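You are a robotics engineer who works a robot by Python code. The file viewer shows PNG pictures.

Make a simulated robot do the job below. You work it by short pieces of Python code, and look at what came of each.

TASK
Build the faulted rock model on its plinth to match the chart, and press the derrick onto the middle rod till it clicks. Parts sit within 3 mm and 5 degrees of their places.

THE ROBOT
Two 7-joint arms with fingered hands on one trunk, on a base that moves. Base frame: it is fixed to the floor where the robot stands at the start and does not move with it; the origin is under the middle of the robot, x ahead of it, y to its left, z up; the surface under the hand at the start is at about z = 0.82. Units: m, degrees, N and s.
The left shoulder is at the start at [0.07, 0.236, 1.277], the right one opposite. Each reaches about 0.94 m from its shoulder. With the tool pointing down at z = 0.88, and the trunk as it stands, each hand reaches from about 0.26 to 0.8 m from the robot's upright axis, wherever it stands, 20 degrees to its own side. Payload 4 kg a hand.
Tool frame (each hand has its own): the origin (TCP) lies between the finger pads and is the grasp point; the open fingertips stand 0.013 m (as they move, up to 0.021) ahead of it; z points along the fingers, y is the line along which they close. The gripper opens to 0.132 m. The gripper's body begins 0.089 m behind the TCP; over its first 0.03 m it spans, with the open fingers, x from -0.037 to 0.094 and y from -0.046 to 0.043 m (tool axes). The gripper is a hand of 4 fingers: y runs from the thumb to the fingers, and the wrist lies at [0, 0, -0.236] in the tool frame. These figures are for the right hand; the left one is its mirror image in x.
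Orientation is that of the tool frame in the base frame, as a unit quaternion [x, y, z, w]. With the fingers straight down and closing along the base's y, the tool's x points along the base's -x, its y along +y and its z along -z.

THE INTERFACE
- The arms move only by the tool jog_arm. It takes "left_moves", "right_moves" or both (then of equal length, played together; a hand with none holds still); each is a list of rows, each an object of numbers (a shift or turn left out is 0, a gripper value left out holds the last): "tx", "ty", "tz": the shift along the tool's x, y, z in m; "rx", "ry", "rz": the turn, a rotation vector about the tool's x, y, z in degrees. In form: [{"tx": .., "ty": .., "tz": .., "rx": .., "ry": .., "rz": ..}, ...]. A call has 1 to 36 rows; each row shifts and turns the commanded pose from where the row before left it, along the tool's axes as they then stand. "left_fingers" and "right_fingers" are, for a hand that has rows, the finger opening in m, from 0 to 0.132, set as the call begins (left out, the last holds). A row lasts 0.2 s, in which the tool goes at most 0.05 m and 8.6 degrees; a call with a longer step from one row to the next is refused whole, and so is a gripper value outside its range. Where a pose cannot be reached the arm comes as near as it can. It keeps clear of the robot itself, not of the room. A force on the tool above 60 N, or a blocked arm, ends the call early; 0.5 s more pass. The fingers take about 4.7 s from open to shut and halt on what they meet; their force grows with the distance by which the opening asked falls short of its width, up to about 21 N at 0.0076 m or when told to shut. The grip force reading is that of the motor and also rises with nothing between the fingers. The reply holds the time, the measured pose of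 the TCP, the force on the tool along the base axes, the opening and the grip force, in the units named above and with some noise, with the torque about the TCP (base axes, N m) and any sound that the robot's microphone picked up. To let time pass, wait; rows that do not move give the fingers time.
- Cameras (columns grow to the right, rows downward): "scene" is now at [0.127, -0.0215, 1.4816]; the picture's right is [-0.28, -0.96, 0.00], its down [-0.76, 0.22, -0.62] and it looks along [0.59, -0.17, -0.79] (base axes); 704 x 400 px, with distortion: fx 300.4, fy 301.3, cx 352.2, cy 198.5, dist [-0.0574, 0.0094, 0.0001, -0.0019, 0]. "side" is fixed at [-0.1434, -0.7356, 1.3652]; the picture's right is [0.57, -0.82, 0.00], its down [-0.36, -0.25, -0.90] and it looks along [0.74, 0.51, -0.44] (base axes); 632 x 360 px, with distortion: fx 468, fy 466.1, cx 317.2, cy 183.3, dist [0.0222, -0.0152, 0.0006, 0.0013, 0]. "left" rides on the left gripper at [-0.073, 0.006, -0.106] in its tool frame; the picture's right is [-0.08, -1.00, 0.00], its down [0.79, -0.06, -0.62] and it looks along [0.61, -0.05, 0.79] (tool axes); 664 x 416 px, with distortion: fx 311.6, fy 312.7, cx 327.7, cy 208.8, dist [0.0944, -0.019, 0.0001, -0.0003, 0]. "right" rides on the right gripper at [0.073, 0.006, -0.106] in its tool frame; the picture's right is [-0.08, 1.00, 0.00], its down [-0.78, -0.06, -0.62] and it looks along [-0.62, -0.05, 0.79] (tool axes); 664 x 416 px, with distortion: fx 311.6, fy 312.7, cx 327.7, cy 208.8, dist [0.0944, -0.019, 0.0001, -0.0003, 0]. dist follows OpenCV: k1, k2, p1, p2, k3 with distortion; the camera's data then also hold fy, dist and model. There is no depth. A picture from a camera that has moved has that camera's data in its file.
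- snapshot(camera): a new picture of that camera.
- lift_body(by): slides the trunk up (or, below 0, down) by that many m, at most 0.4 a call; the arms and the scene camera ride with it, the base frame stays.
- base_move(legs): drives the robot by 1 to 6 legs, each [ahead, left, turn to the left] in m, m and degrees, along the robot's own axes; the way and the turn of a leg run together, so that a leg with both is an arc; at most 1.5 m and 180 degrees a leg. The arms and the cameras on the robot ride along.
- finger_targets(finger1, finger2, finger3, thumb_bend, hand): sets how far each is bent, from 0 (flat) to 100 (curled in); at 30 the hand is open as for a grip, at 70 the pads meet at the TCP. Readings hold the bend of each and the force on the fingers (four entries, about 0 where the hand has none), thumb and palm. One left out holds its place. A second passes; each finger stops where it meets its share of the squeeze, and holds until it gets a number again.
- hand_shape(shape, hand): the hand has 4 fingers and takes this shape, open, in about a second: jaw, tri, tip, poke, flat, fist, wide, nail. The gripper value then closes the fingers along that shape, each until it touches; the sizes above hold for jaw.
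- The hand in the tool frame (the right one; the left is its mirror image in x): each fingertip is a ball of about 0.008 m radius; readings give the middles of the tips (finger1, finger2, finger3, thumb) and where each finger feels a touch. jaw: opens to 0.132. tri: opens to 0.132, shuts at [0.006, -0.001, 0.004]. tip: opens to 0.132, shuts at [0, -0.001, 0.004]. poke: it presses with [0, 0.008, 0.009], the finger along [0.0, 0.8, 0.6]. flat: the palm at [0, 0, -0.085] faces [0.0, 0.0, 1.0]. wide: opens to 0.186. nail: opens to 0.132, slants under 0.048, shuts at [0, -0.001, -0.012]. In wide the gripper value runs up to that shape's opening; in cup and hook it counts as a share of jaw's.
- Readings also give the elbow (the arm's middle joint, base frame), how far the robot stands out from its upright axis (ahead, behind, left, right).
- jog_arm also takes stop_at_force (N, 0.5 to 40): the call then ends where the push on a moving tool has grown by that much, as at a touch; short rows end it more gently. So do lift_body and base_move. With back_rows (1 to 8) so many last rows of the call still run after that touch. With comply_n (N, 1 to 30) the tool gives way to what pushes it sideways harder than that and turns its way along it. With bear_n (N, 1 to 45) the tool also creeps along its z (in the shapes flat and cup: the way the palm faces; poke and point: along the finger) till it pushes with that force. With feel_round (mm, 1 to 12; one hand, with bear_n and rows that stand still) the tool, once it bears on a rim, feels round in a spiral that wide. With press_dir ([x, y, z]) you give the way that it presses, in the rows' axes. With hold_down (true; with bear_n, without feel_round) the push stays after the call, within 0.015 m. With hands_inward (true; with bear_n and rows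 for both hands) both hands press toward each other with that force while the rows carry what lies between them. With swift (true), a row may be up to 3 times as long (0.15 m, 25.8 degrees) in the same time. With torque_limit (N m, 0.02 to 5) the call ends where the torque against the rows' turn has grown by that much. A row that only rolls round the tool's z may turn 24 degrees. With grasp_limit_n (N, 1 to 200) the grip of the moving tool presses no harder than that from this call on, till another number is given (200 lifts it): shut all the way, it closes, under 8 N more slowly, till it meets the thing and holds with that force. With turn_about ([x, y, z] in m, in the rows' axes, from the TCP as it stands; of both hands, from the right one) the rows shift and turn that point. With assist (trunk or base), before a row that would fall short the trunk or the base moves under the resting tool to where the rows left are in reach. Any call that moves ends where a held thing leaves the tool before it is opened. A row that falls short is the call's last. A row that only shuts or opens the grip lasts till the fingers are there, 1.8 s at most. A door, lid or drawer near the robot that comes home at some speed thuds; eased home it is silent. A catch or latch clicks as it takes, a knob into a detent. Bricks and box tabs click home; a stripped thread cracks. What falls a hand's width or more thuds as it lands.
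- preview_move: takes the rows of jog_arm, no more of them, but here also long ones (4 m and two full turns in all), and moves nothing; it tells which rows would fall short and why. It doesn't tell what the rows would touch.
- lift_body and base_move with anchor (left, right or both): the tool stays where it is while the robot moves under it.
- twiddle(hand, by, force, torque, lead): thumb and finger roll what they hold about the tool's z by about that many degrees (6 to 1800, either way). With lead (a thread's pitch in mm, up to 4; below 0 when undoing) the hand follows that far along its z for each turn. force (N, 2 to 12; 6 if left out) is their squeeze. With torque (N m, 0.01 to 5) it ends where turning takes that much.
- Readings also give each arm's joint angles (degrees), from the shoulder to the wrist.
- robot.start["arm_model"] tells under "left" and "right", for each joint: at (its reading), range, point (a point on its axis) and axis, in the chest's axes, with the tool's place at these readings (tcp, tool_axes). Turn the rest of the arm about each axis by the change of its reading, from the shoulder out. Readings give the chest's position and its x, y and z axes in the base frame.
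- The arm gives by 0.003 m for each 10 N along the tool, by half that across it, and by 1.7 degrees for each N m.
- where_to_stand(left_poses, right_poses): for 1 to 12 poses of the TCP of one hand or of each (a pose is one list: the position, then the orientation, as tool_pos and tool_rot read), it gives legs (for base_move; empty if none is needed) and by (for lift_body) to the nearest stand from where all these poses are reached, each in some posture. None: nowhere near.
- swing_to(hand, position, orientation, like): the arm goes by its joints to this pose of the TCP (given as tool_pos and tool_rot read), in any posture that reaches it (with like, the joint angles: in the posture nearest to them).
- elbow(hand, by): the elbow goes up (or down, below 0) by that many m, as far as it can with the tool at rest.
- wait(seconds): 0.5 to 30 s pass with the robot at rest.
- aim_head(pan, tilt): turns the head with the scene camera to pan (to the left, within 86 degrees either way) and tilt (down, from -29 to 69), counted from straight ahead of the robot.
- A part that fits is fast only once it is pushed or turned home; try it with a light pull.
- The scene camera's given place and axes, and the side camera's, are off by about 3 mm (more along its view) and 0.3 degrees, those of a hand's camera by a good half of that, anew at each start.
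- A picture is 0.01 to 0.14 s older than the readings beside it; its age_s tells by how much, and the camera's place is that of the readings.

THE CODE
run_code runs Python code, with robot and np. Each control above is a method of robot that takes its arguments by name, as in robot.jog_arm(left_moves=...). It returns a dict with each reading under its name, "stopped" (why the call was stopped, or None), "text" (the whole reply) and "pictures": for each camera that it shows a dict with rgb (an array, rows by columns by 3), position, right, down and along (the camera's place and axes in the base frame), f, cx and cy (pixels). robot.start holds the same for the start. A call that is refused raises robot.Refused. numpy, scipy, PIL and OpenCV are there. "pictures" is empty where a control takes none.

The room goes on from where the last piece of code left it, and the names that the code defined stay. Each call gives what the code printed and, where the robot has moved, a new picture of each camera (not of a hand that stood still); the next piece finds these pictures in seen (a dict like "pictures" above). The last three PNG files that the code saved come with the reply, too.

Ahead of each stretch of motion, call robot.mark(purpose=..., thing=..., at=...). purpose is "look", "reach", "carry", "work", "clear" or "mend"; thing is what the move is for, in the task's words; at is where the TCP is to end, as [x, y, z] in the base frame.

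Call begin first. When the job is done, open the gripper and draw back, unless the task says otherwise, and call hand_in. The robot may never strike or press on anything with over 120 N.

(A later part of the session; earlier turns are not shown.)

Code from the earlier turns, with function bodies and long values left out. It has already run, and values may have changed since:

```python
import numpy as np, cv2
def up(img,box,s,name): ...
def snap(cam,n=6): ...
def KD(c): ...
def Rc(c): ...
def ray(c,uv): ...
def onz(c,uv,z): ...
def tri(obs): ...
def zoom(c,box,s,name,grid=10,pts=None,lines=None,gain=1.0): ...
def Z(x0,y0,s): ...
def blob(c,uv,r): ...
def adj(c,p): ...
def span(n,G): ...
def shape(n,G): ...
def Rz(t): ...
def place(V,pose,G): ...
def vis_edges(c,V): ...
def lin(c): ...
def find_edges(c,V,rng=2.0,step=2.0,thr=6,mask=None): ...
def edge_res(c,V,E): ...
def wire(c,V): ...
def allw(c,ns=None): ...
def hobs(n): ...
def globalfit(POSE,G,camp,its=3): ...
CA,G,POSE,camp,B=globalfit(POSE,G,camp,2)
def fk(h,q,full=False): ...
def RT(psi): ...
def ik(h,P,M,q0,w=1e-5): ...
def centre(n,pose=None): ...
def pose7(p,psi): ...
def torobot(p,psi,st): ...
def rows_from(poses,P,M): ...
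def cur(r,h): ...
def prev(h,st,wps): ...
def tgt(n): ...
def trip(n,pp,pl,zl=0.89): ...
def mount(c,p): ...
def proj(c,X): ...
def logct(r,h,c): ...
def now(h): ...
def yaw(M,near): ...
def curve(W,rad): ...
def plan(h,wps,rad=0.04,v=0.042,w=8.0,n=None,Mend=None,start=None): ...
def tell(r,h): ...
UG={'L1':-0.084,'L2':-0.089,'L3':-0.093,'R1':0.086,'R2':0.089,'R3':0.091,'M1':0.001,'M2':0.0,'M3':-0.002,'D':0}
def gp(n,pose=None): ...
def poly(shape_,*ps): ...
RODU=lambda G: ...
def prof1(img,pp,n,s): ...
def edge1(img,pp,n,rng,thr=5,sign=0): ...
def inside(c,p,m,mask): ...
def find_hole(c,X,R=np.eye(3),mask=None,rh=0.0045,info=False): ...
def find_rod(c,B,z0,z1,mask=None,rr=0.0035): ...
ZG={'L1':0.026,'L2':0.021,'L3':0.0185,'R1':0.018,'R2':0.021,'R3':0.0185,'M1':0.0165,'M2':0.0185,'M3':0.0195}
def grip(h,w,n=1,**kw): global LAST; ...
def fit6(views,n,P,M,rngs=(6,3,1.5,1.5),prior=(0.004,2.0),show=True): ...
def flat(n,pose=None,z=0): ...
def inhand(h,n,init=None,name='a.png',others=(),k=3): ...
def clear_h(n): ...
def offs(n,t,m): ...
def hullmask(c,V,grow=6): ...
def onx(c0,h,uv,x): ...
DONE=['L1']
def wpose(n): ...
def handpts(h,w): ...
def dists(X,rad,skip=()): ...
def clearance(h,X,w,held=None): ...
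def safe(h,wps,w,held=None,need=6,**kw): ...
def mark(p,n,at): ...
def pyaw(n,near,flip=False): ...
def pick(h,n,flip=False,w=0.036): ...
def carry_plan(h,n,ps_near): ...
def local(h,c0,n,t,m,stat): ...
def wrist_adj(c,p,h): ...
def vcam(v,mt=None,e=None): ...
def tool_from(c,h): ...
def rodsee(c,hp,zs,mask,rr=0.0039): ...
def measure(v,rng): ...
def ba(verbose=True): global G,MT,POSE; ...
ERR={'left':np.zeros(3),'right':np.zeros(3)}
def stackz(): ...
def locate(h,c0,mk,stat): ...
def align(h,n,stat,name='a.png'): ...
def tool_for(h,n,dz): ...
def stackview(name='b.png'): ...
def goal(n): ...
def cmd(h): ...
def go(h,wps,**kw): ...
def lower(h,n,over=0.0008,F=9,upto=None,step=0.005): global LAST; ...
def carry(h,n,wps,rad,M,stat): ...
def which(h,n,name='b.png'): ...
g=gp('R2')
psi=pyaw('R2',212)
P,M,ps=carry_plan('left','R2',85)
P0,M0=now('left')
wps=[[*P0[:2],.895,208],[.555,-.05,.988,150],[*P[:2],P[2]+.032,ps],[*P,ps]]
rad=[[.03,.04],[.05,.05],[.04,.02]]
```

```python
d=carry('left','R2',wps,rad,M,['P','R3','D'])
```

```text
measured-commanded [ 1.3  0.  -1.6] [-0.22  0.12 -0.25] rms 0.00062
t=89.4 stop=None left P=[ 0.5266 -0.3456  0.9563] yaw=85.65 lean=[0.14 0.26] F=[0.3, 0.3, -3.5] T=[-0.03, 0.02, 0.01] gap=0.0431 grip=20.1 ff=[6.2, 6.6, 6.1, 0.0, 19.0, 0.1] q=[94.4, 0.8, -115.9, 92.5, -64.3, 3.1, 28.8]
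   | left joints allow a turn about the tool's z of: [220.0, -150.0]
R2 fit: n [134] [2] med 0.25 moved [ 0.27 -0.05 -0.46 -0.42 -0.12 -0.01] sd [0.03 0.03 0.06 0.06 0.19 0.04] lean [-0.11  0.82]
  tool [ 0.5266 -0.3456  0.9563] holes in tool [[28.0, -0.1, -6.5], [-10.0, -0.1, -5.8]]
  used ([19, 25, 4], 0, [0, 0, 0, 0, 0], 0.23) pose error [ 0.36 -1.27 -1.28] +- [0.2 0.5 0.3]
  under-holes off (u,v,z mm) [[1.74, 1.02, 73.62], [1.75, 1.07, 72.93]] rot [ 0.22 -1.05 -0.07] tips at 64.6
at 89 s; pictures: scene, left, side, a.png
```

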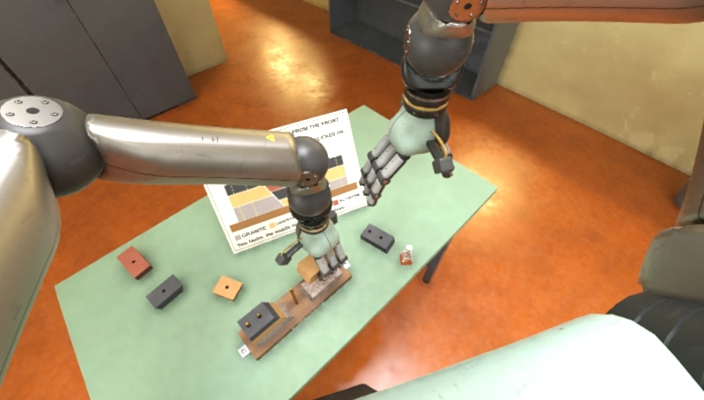

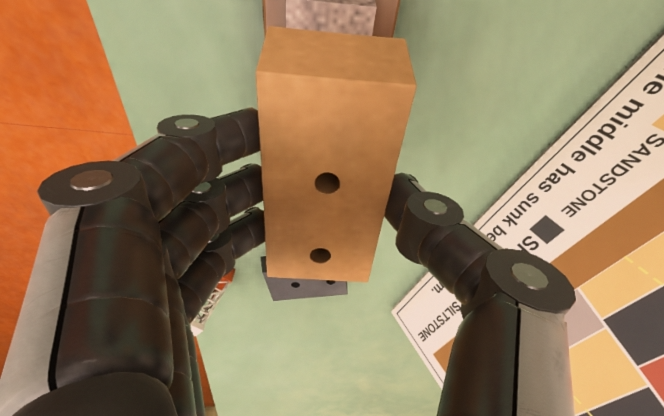

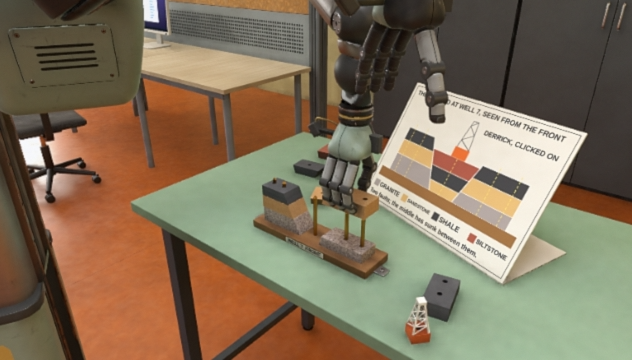

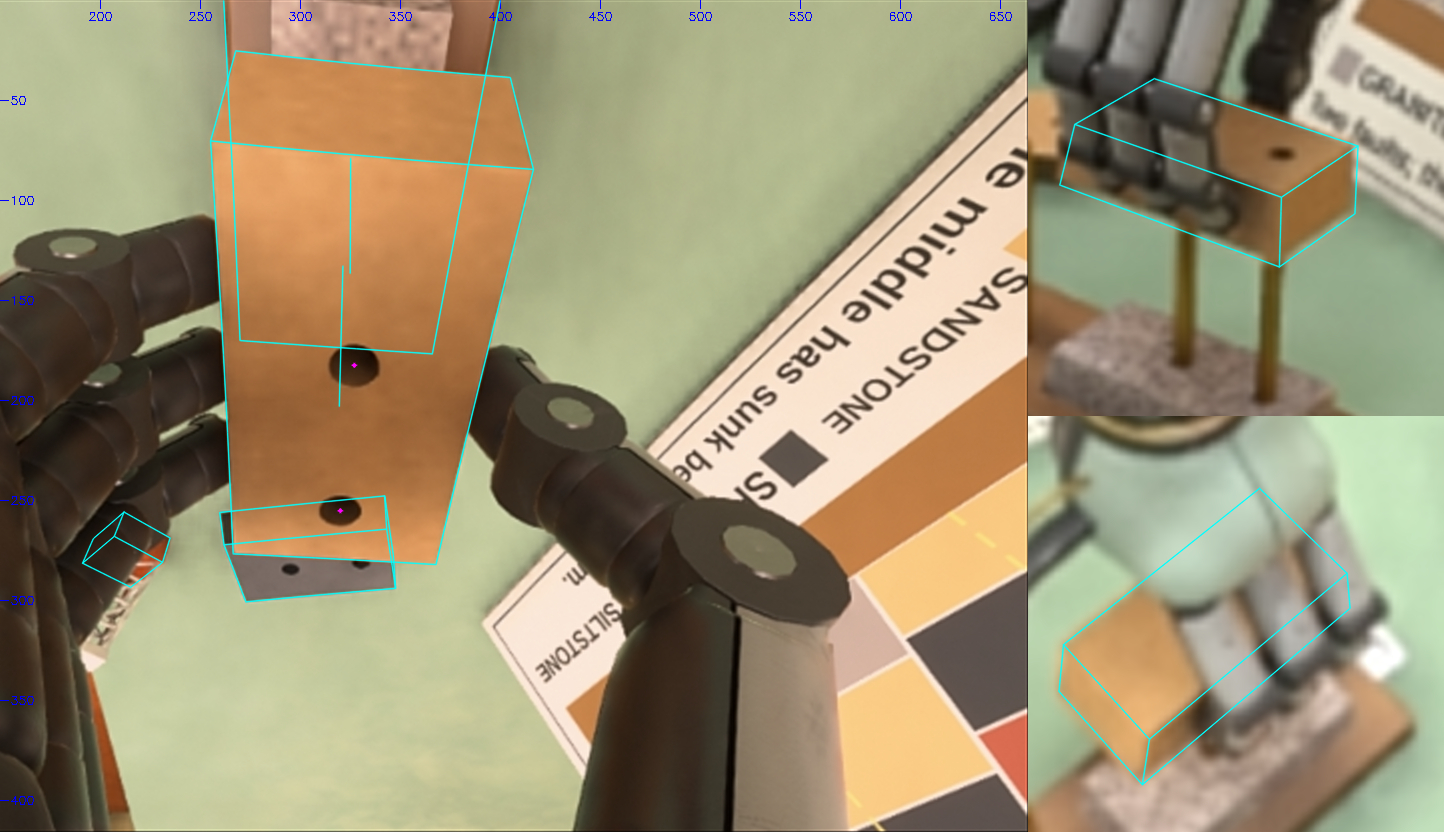

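```python
r=lower('left','R2',over=0.0006)
d=align('left','R2',['P','R3','D'])
```

```text
measured-commanded [ 0.6 -0.7 -0.8] [-0.34  0.06  0.07] rms 0.00052
seat [ 0.5257 -0.3441  0.8832] 18 rows; side step [-0.7  1.3]
t=93.5 stop=None left P=[ 0.5249 -0.3435  0.8832] yaw=85.58 lean=[0.01 1.08] F=[0.2, -1.5, -1.9] T=[0.01, 0.01, 0.01] gap=0.0435 grip=20.5 ff=[6.4, 6.7, 6.2, 0.0, 19.6, 0.1] q=[86.5, -2.1, -120.6, 84.4, -60.2, -0.4, 24.6]
   | left joints allow a turn about the tool's z of: [210.0, -160.0]
R2 fit: n [134] [1] med 0.22 moved [-0.09 -0.15  0.01 -0.34 -0.15  0.03] sd [0.03 0.03 0.07 0.06 0.18 0.05] lean [-0.12  0.34]
  tool [ 0.5249 -0.3435  0.8832] holes in tool [[28.0, 0.1, -6.7], [-10.0, -0.0, -5.8]]
  used ([0, 96, 14], 2, [0, 0, 0, 0, 2], 0.21) pose error [ 1.45 -1.37  0.26] +- [0.1  0.3  0.39]
  under-holes off (u,v,z mm) [[-0.33, 0.17, 1.84], [-0.33, 0.2, 1.54]] rot [ 0.27 -0.46 -0.05] tips at 64.6
at 94 s; pictures: scene, left, side, a.png
```

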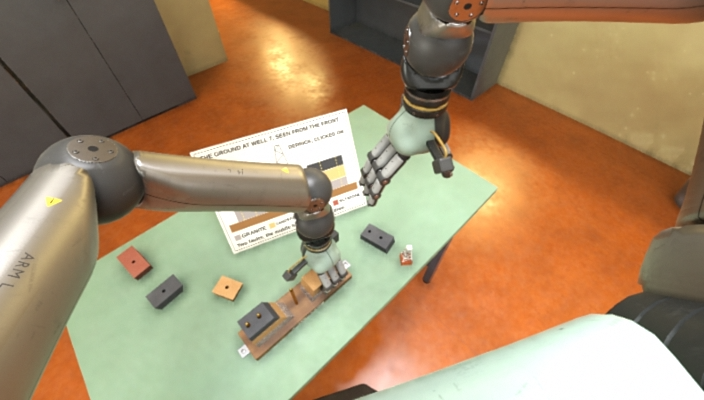

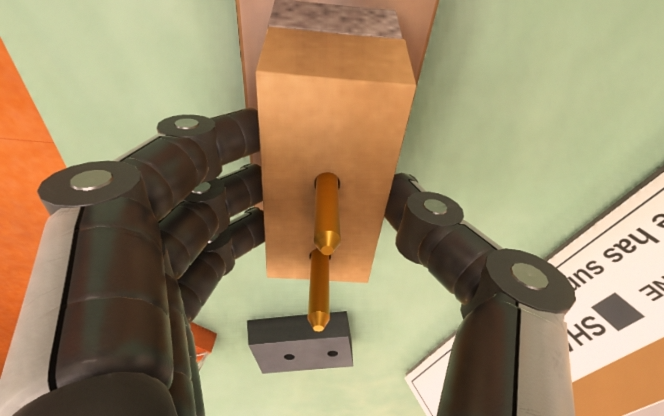

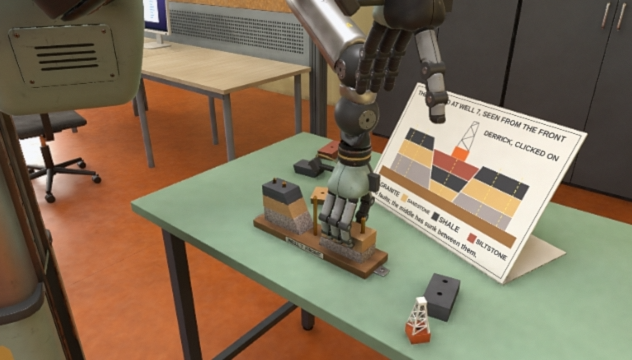

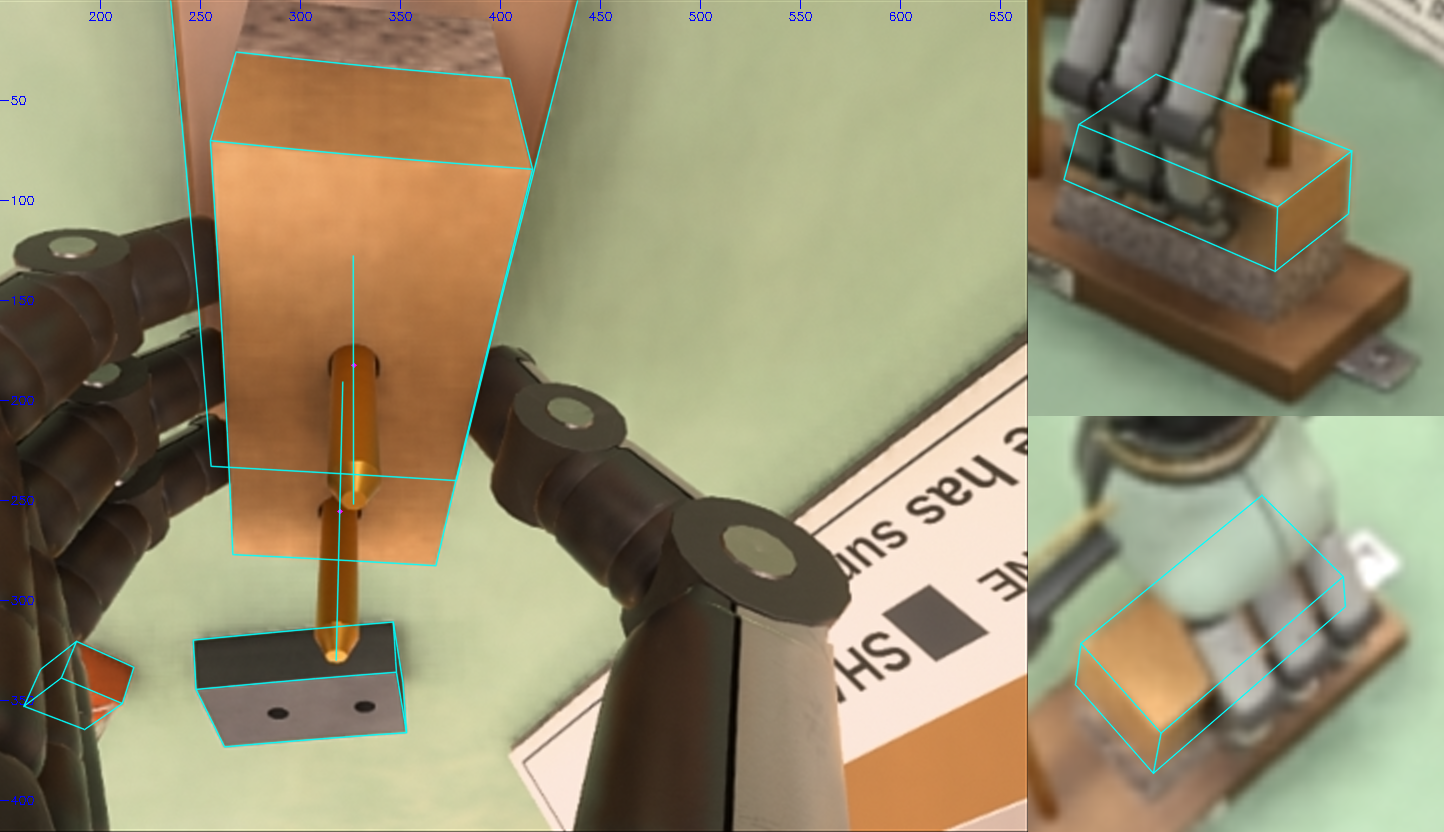

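```python
DONE.append('R2');UG['M1']=0.002;ZG['M1']=0.016
P,M=now('left');g=gp('M1');psi=pyaw('M1',22)
wps=[[P[0],P[1],.97,85],[.66,-.215,.955,40],[*g,.88,psi]];rad=[[.04,.04],[.04,.05]]
safe('left',wps+[[*g,G['zt']+ZG['M1'],psi]],.072,rad=rad+[[.001,.001]])
mark('clear','R2',P);grip('left',0.072)
mark('reach','M1',[*g,G['zt']+ZG['M1']]);r=go('left',wps,rad=rad)
stackview('a.png');which('left','M1')
```

```text
13 rows; clearance {'R2': 11, 'M1': 12, 'rod3': 22, 'R1': 29, 'rod4': 31, 'L3': 34, 'rod5': 34}
every row is in reach
t=95.1 stop=None left P=[ 0.5259 -0.3436  0.8845] yaw=85.64 lean=[0.17 1.05] F=[-0.1, 0.0, -0.3] T=[0.02, 0.0, -0.02] gap=0.0712 grip=0.2 ff=[0.1, 0.0, 0.0, 0.1, 0.0, 0.0] q=[86.5, -2.0, -120.6, 84.4, -60.2, -0.5, 24.7]
   | left joints allow a turn about the tool's z of: [210.0, -160.0]
   tips [[-0.0231, 0.0433, 0.0059], [-0.0005, 0.0435, 0.0062], [0.0233, 0.043, 0.0053], [-0.0003, -0.0449, 0.0042]]
  measured-commanded [0.4 0.4 1.1] [-0.27 -0.08  0.04] rms 0.00035
t=98.6 stop=None left P=[ 0.6963 -0.1615  0.8807] yaw=22.73 lean=[-0.08 -0.1 ] F=[0.8, -0.2, 0.2] T=[0.0, 0.02, -0.01] gap=0.0716 grip=0.0 ff=[0.0, 0.1, 0.1, 0.1, 0.0, 0.1] q=[88.8, 32.7, -123.7, 94.6, -55.7, -3.7, -64.3]
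   | left joints allow a turn about the tool's z of: [110.0, -250.0]
M1 fit: n [131] [1] med 0.16 moved [-1.11  0.68 -0.16  0.01  0.03 -0.04] sd [0.07 0.04 0.14 0.17 0.14 0.07] lean [ 0.03 -0.01]
M1 fit: n [162] [1] med 0.21 moved [-3.72 -0.37 -0.4  -0.06  0.25 -0.04] sd [0.05 0.04 0.13 0.18 0.14 0.07] lean [0.25 0.06]
at 99 s; pictures: scene, left, side, a.png, b.png
```

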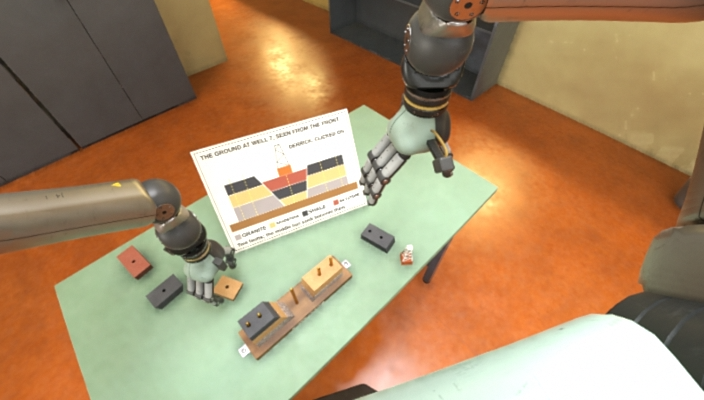

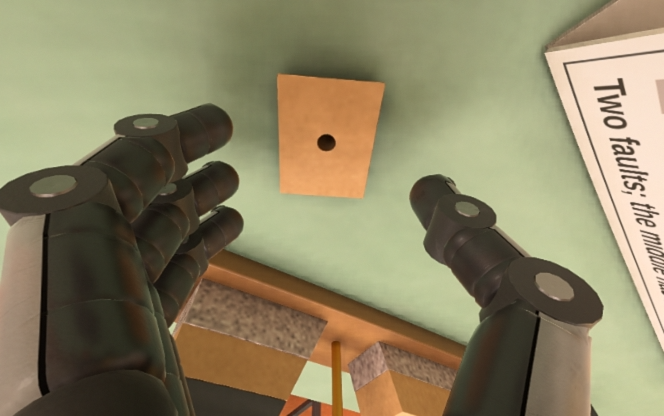

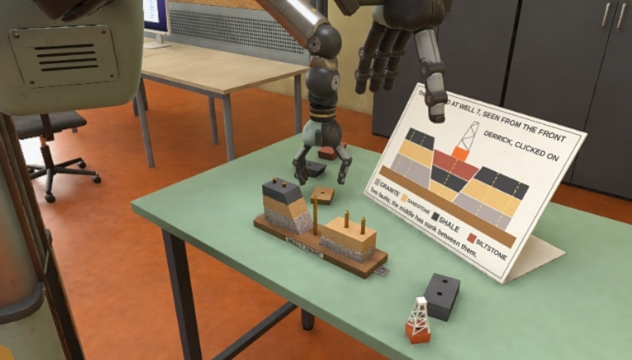

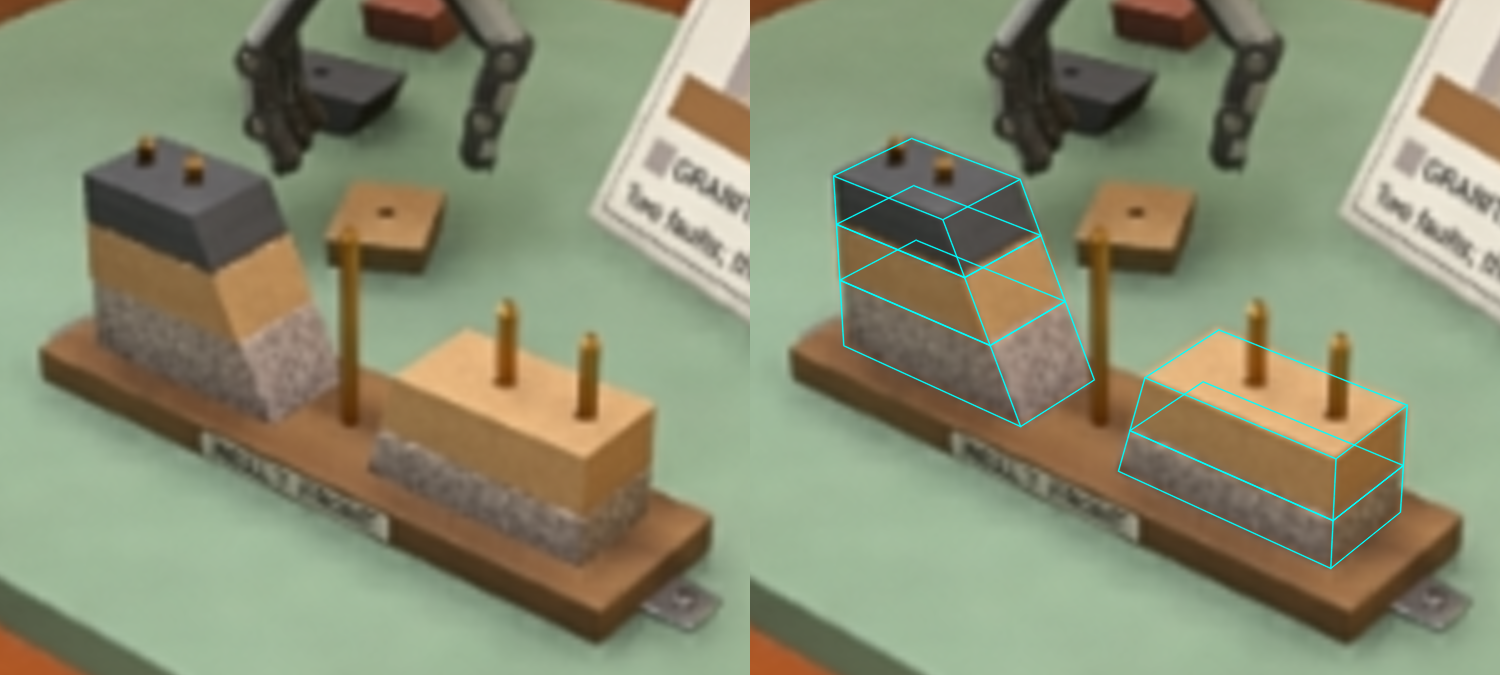

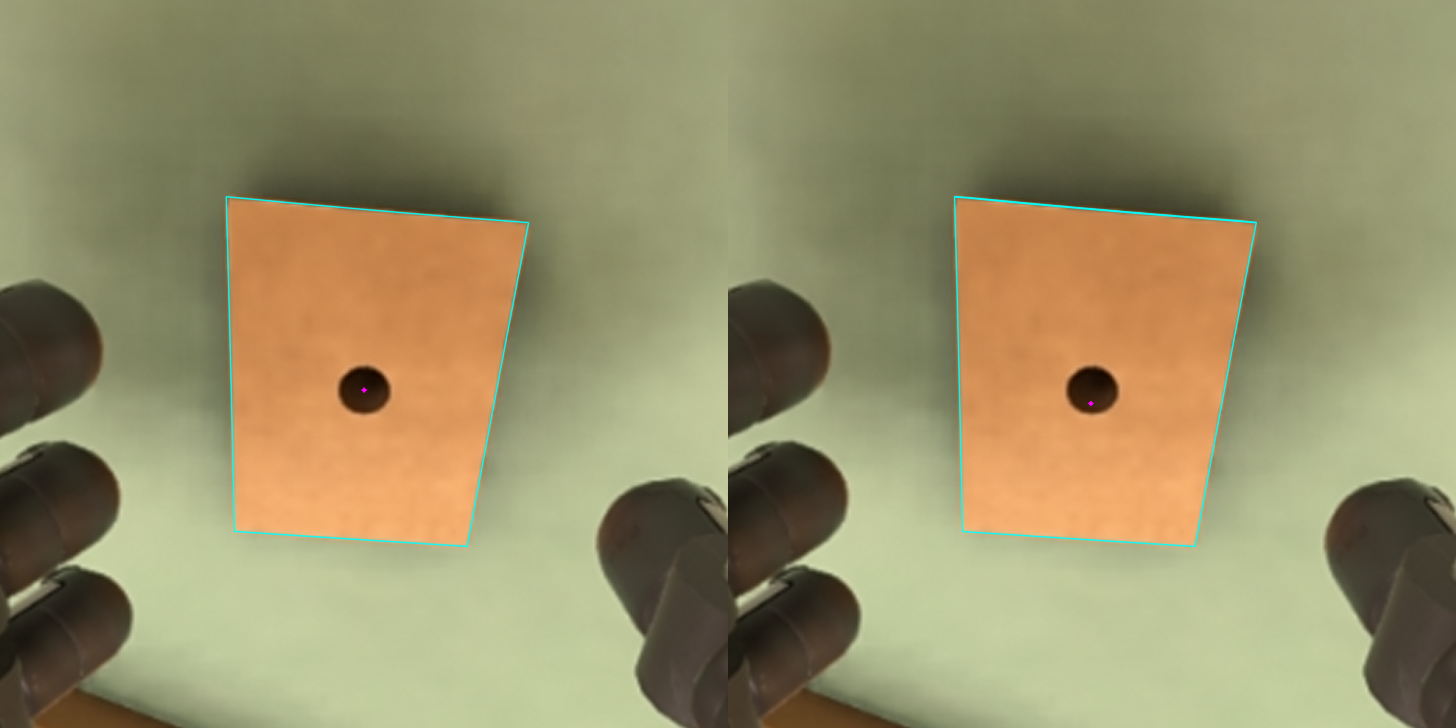

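```python
LK=pick('left','M1');ERR['left']=np.array([0.0007,-.0005,-.0008])
P,M,ps=carry_plan('left','M1',85);P0,M0=now('left');print(P,ps,np.degrees(M[:2,2]))
wps=[[*P0[:2],.975,32],[*P[:2],P[2]+.032,ps],[*P,ps]];rad=[[.09,.07],[.04,.02]]
safe('left',wps,.044,held='M1',rad=rad,v=.036)
```

```text
M1 fit: n [131] [1] med 0.15 moved [-1.13  0.68 -0.18  0.09  0.09 -0.06] sd [0.08 0.06 0.16 0.32 0.19 0.08] lean [ 0.09 -0.09]
seen [ 0.6964 -0.1616  0.8203] expected [ 0.6976 -0.1623] 22.74
4 rows; clearance {'M1': 11}
every row is in reach
  measured-commanded [-1.3  1.1  0.7] [-0.12  0.07 -0.08] rms 0.00033
t=99.8 stop=None left P=[ 0.6957 -0.1627  0.8363] yaw=22.84 lean=[-0.11  0.02] F=[0.3, -0.3, 0.3] T=[-0.02, 0.01, 0.05] gap=0.0716 grip=0.0 ff=[0.0, 0.0, 0.1, 0.0, 0.0, 0.0] q=[83.6, 30.4, -124.6, 88.9, -51.9, -4.9, -66.9]
   | left joints allow a turn about the tool's z of: [110.0, -260.0]
t=101.3 stop=None left P=[ 0.6956 -0.1628  0.836 ] yaw=22.85 lean=[-0.1  -0.01] F=[-0.2, 0.9, -0.1] T=[0.01, 0.03, 0.0] gap=0.0438 grip=20.8 ff=[6.9, 6.5, 6.6, 0.0, 20.0, 0.0] q=[83.6, 30.4, -124.6, 88.9, -51.8, -4.9, -66.8]
   | left joints allow a turn about the tool's z of: [110.0, -260.0]
   tips [[-0.0225, 0.0294, 0.0048], [-0.0002, 0.0287, 0.005], [0.0231, 0.0285, 0.0034], [-0.0002, -0.0309, 0.003]]
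M1 fit: n [135] [1] med 0.18 moved [-1.43 -0.67  0.01 -0.7  -0.11  0.18] sd [0.06 0.04 0.09 0.19 0.12 0.07] lean [-0.11  0.7 ]
  tool [ 0.6956 -0.1628  0.836 ] holes in tool [[-2.4, -0.3, -1.9]]
[ 0.53205051 -0.25848321  0.95581137] 85.3445316009543 [-0.70766291  0.1291915 ]
12 rows; clearance {'rod3': 11, 'L3': 34}
every row is in reach
at 101 s; pictures: scene, left, side
```

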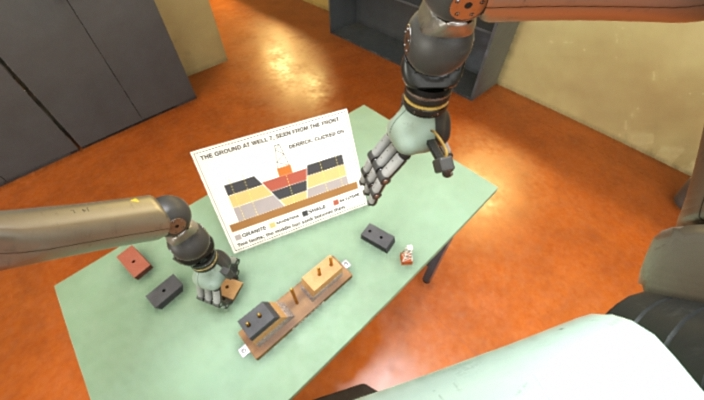

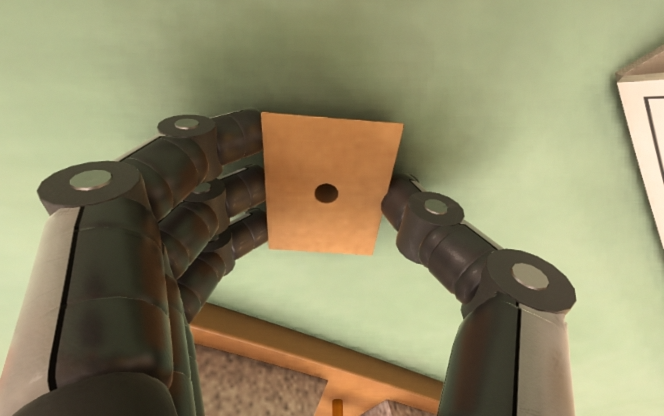

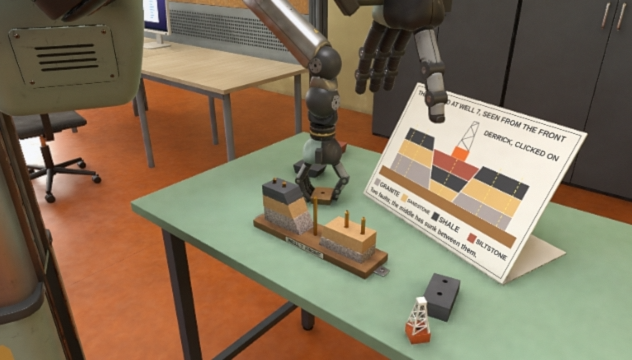

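```python
d=carry('left','M1',wps,rad,M,['P','R3','D','R2','L1'])
P1,M1=tool_for('left','M1',0);print(clearance('left',np.array([[*P1[:2],.95,85.4],[*P1,85.4]]),.048))
```

```text
measured-commanded [-1.5 -0.9  0. ] [0.04 0.09 0.12] rms 0.00056
t=104.7 stop=None left P=[ 0.5318 -0.2573  0.9556] yaw=85.45 lean=[-0.92  0.44] F=[-0.8, 0.0, -2.1] T=[0.0, 0.01, -0.01] gap=0.0438 grip=21.1 ff=[6.9, 6.5, 6.6, 0.0, 19.8, 0.1] q=[90.5, 15.9, -111.2, 108.7, -69.6, -5.4, 28.9]
   | left joints allow a turn about the tool's z of: [210.0, -140.0]
M1 fit: n [131] [1] med 0.18 moved [-0.02 -0.05 -0.06  0.11  0.2  -0.04] sd [0.03 0.07 0.09 0.1  0.2  0.07] lean [ 0.41 -0.43]
  tool [ 0.5318 -0.2573  0.9556] holes in tool [[-2.4, -0.3, -1.8]]
  used ([54, 70, 25, 23, 11], 2, [0, 0, 3, 0, 9], 0.26) pose error [ 1.17 -1.26 -1.7 ] +- [0.09 0.28 0.21]
  under-holes off (u,v,z mm) [[-0.48, 0.02, 99.82]] rot [-0.32  0.14  0.04] tips at 91.0
{'L1': 2, 'R1': 3, 'P': 4, 'R2': 7, 'rod2': 10, 'rod3': 11, 'L2': 12, 'L3': 21, 'rod1': 27}
at 105 s; pictures: scene, left, side, a.png
```

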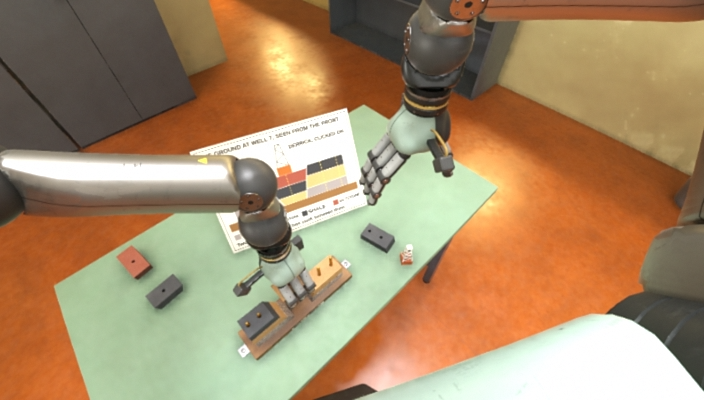

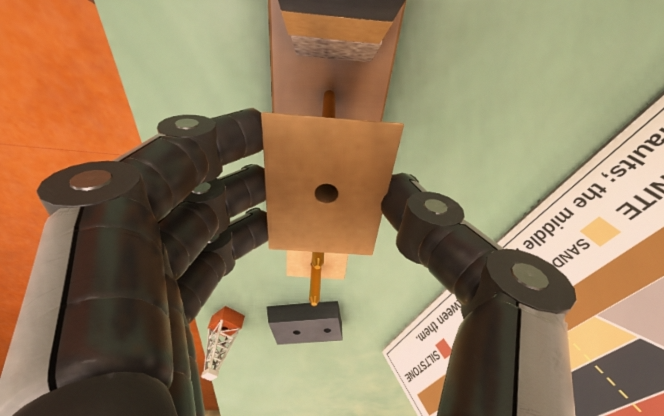

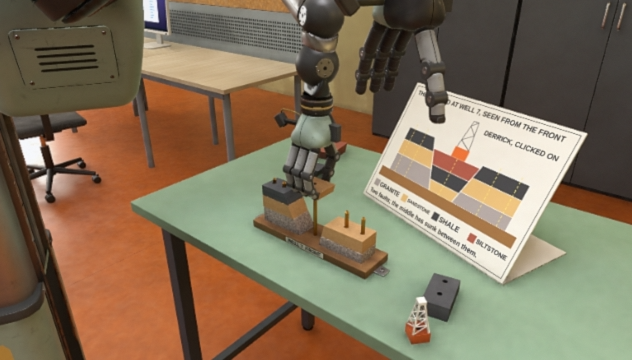

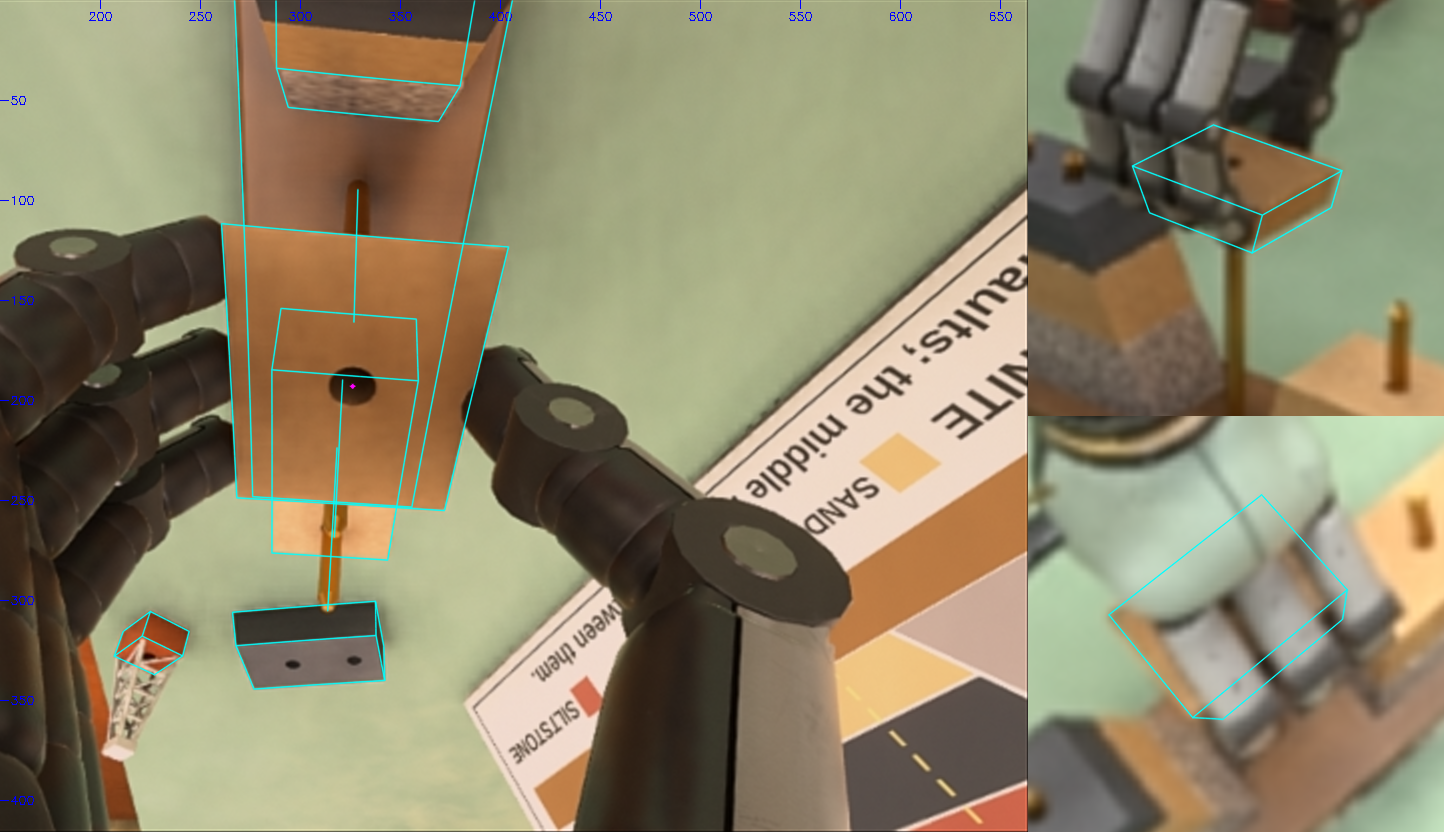

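```python
r=lower('left','M1',over=0.0012)
d=align('left','M1',['P','R3','D','R2'])
```

```text
measured-commanded [-0.2  1.4 -0.3] [0.27 0.23 0.08] rms 0.00052
seat [ 0.5316 -0.2577  0.8558] 24 rows; side step [-0.2  0.1]
t=109.7 stop=None left P=[ 0.531  -0.2584  0.8555] yaw=85.42 lean=[-0.38 -0.08] F=[1.3, -0.3, 0.4] T=[-0.01, -0.01, 0.0] gap=0.043 grip=20.4 ff=[7.0, 7.0, 6.0, 0.0, 21.5, 0.0] q=[80.3, 12.8, -118.0, 98.1, -60.9, -13.4, 21.3]
   | left joints allow a turn about the tool's z of: [210.0, -160.0]
M1 fit: n [115] [0] med 0.34 moved [ 0.79  1.36  0.56 -1.73 -0.09  0.21] sd [0.04 0.08 0.11 0.12 0.26 0.1 ] lean [-0.22  1.82]
  tool [ 0.531  -0.2584  0.8555] holes in tool [[-4.1, -0.9, -2.3]]
  used ([129, 7, 6, 111], 0, [0, 0, 0, 0, 0], 0.14) pose error [ 0.89 -0.81 -0.38] +- [0.04 0.18 0.09]
  under-holes off (u,v,z mm) [[-0.81, -0.04, 1.57]] rot [ 0.61 -1.92  0.23] tips at 91.0
at 110 s; pictures: scene, left, side, a.png
```

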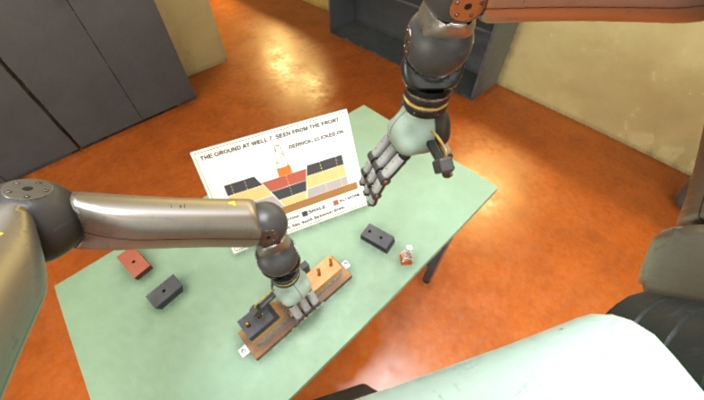

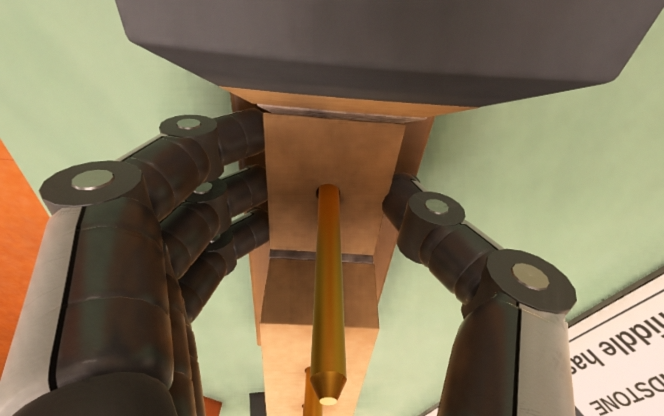

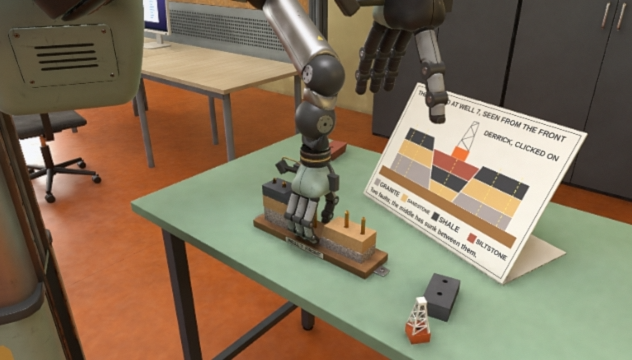

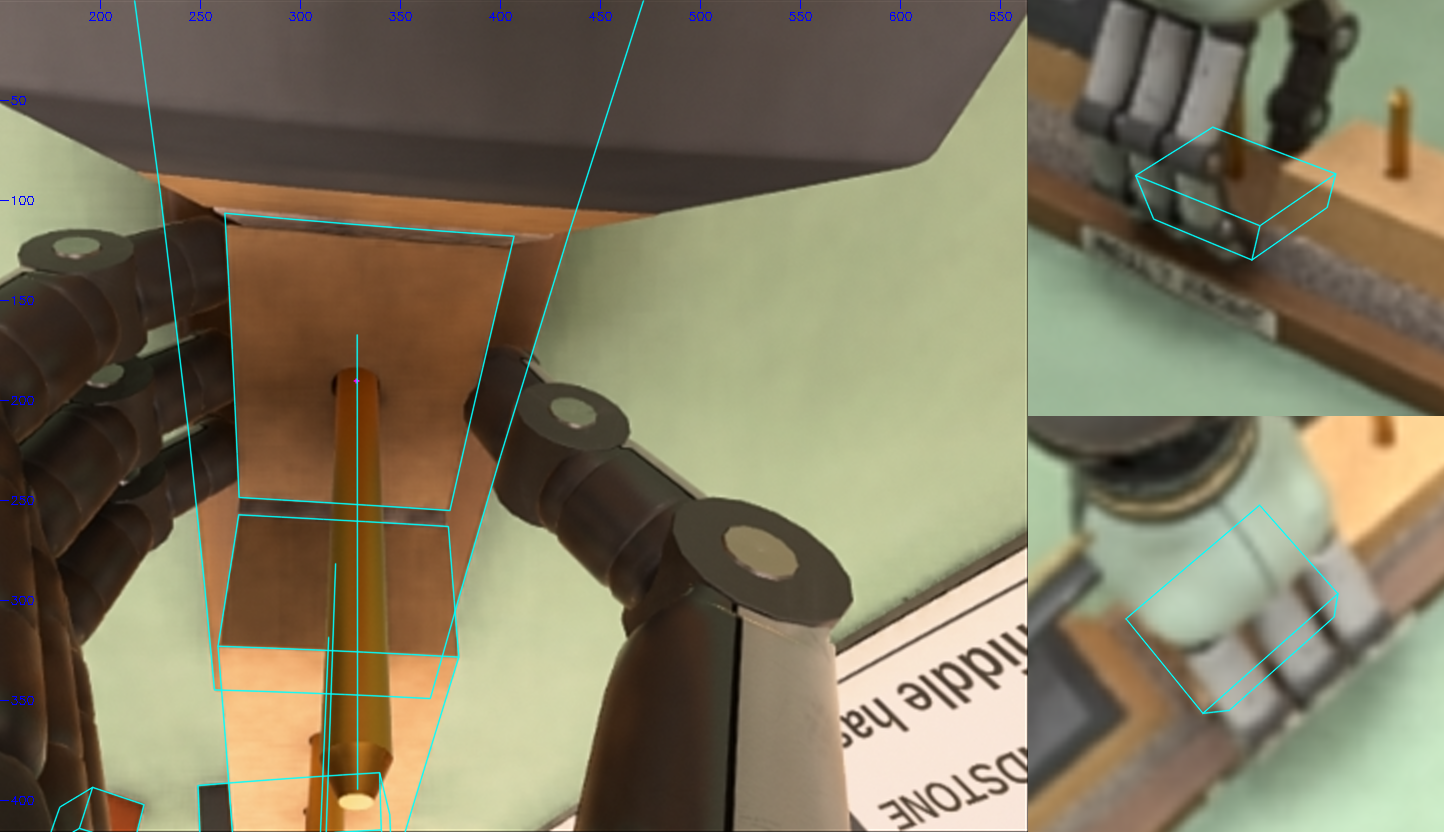

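```python
DONE.append('M1')
P,M=now('left');g=gp('M2');psi=pyaw('M2',90,flip=True)
wps=[[P[0],P[1],.98,85.4],[.76,-.085,.945,91],[*g,.885,psi]];rad=[[.035,.035],[.06,.06]]
safe('left',wps+[[*g,G['zt']+ZG['M2'],psi]],.072,need=3,rad=rad+[[.001,.001]])
mark('clear','M1',P);grip('left',0.072)
mark('reach','M2',[*g,G['zt']+ZG['M2']]);r=go('left',wps,rad=rad)
stackview('a.png');which('left','M2')
```

```text
15 rows; clearance {'M1': 12, 'M2': 12, 'L1': 14, 'R1': 15, 'R2': 16, 'P': 19, 'L2': 21, 'rod2': 24, 'rod3': 26, 'L3': 30, 'M3': 35, 'rod1': 37}
every row is in reach
t=111.3 stop=None left P=[ 0.5307 -0.2581  0.8557] yaw=85.44 lean=[-0.39 -0.11] F=[0.7, 0.7, 0.1] T=[-0.02, -0.05, 0.02] gap=0.071 grip=0.1 ff=[0.1, 0.0, 0.0, 0.0, 0.1, 0.0] q=[80.3, 12.8, -118.0, 98.1, -60.9, -13.5, 21.4]
   | left joints allow a turn about the tool's z of: [210.0, -160.0]
   tips [[-0.0229, 0.0442, 0.0051], [0.0003, 0.0447, 0.0047], [0.0234, 0.0434, 0.0052], [0.0009, -0.0458, 0.0039]]
  measured-commanded [-0.9  0.3  0.6] [0.06 0.04 0.09] rms 0.00041
t=115.3 stop=None left P=[ 0.8095 -0.0449  0.8845] yaw=92.67 lean=[-0.03  0.2 ] F=[0.3, 0.4, 0.1] T=[-0.03, -0.02, 0.02] gap=0.0711 grip=0.1 ff=[0.0, 0.0, 0.1, 0.1, 0.0, 0.1] q=[88.8, 47.1, -123.1, 83.6, -56.1, 2.5, -17.9]
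   | left joints allow a turn about the tool's z of: [160.0, -200.0]
M2 fit: n [122] [1] med 0.26 moved [ 0.45 -0.95  0.62  0.06  0.04  0.09] sd [0.04 0.08 0.13 0.12 0.18 0.06] lean [ 0.04 -0.06]
M2 fit: n [88] [1] med 0.71 moved [ 0.31 -1.09  1.81 -3.09  0.11 -0.41] sd [0.06 0.13 0.19 0.25 0.22 0.11] lean [0.12 3.09]
at 115 s; pictures: scene, left, side, a.png, b.png
```

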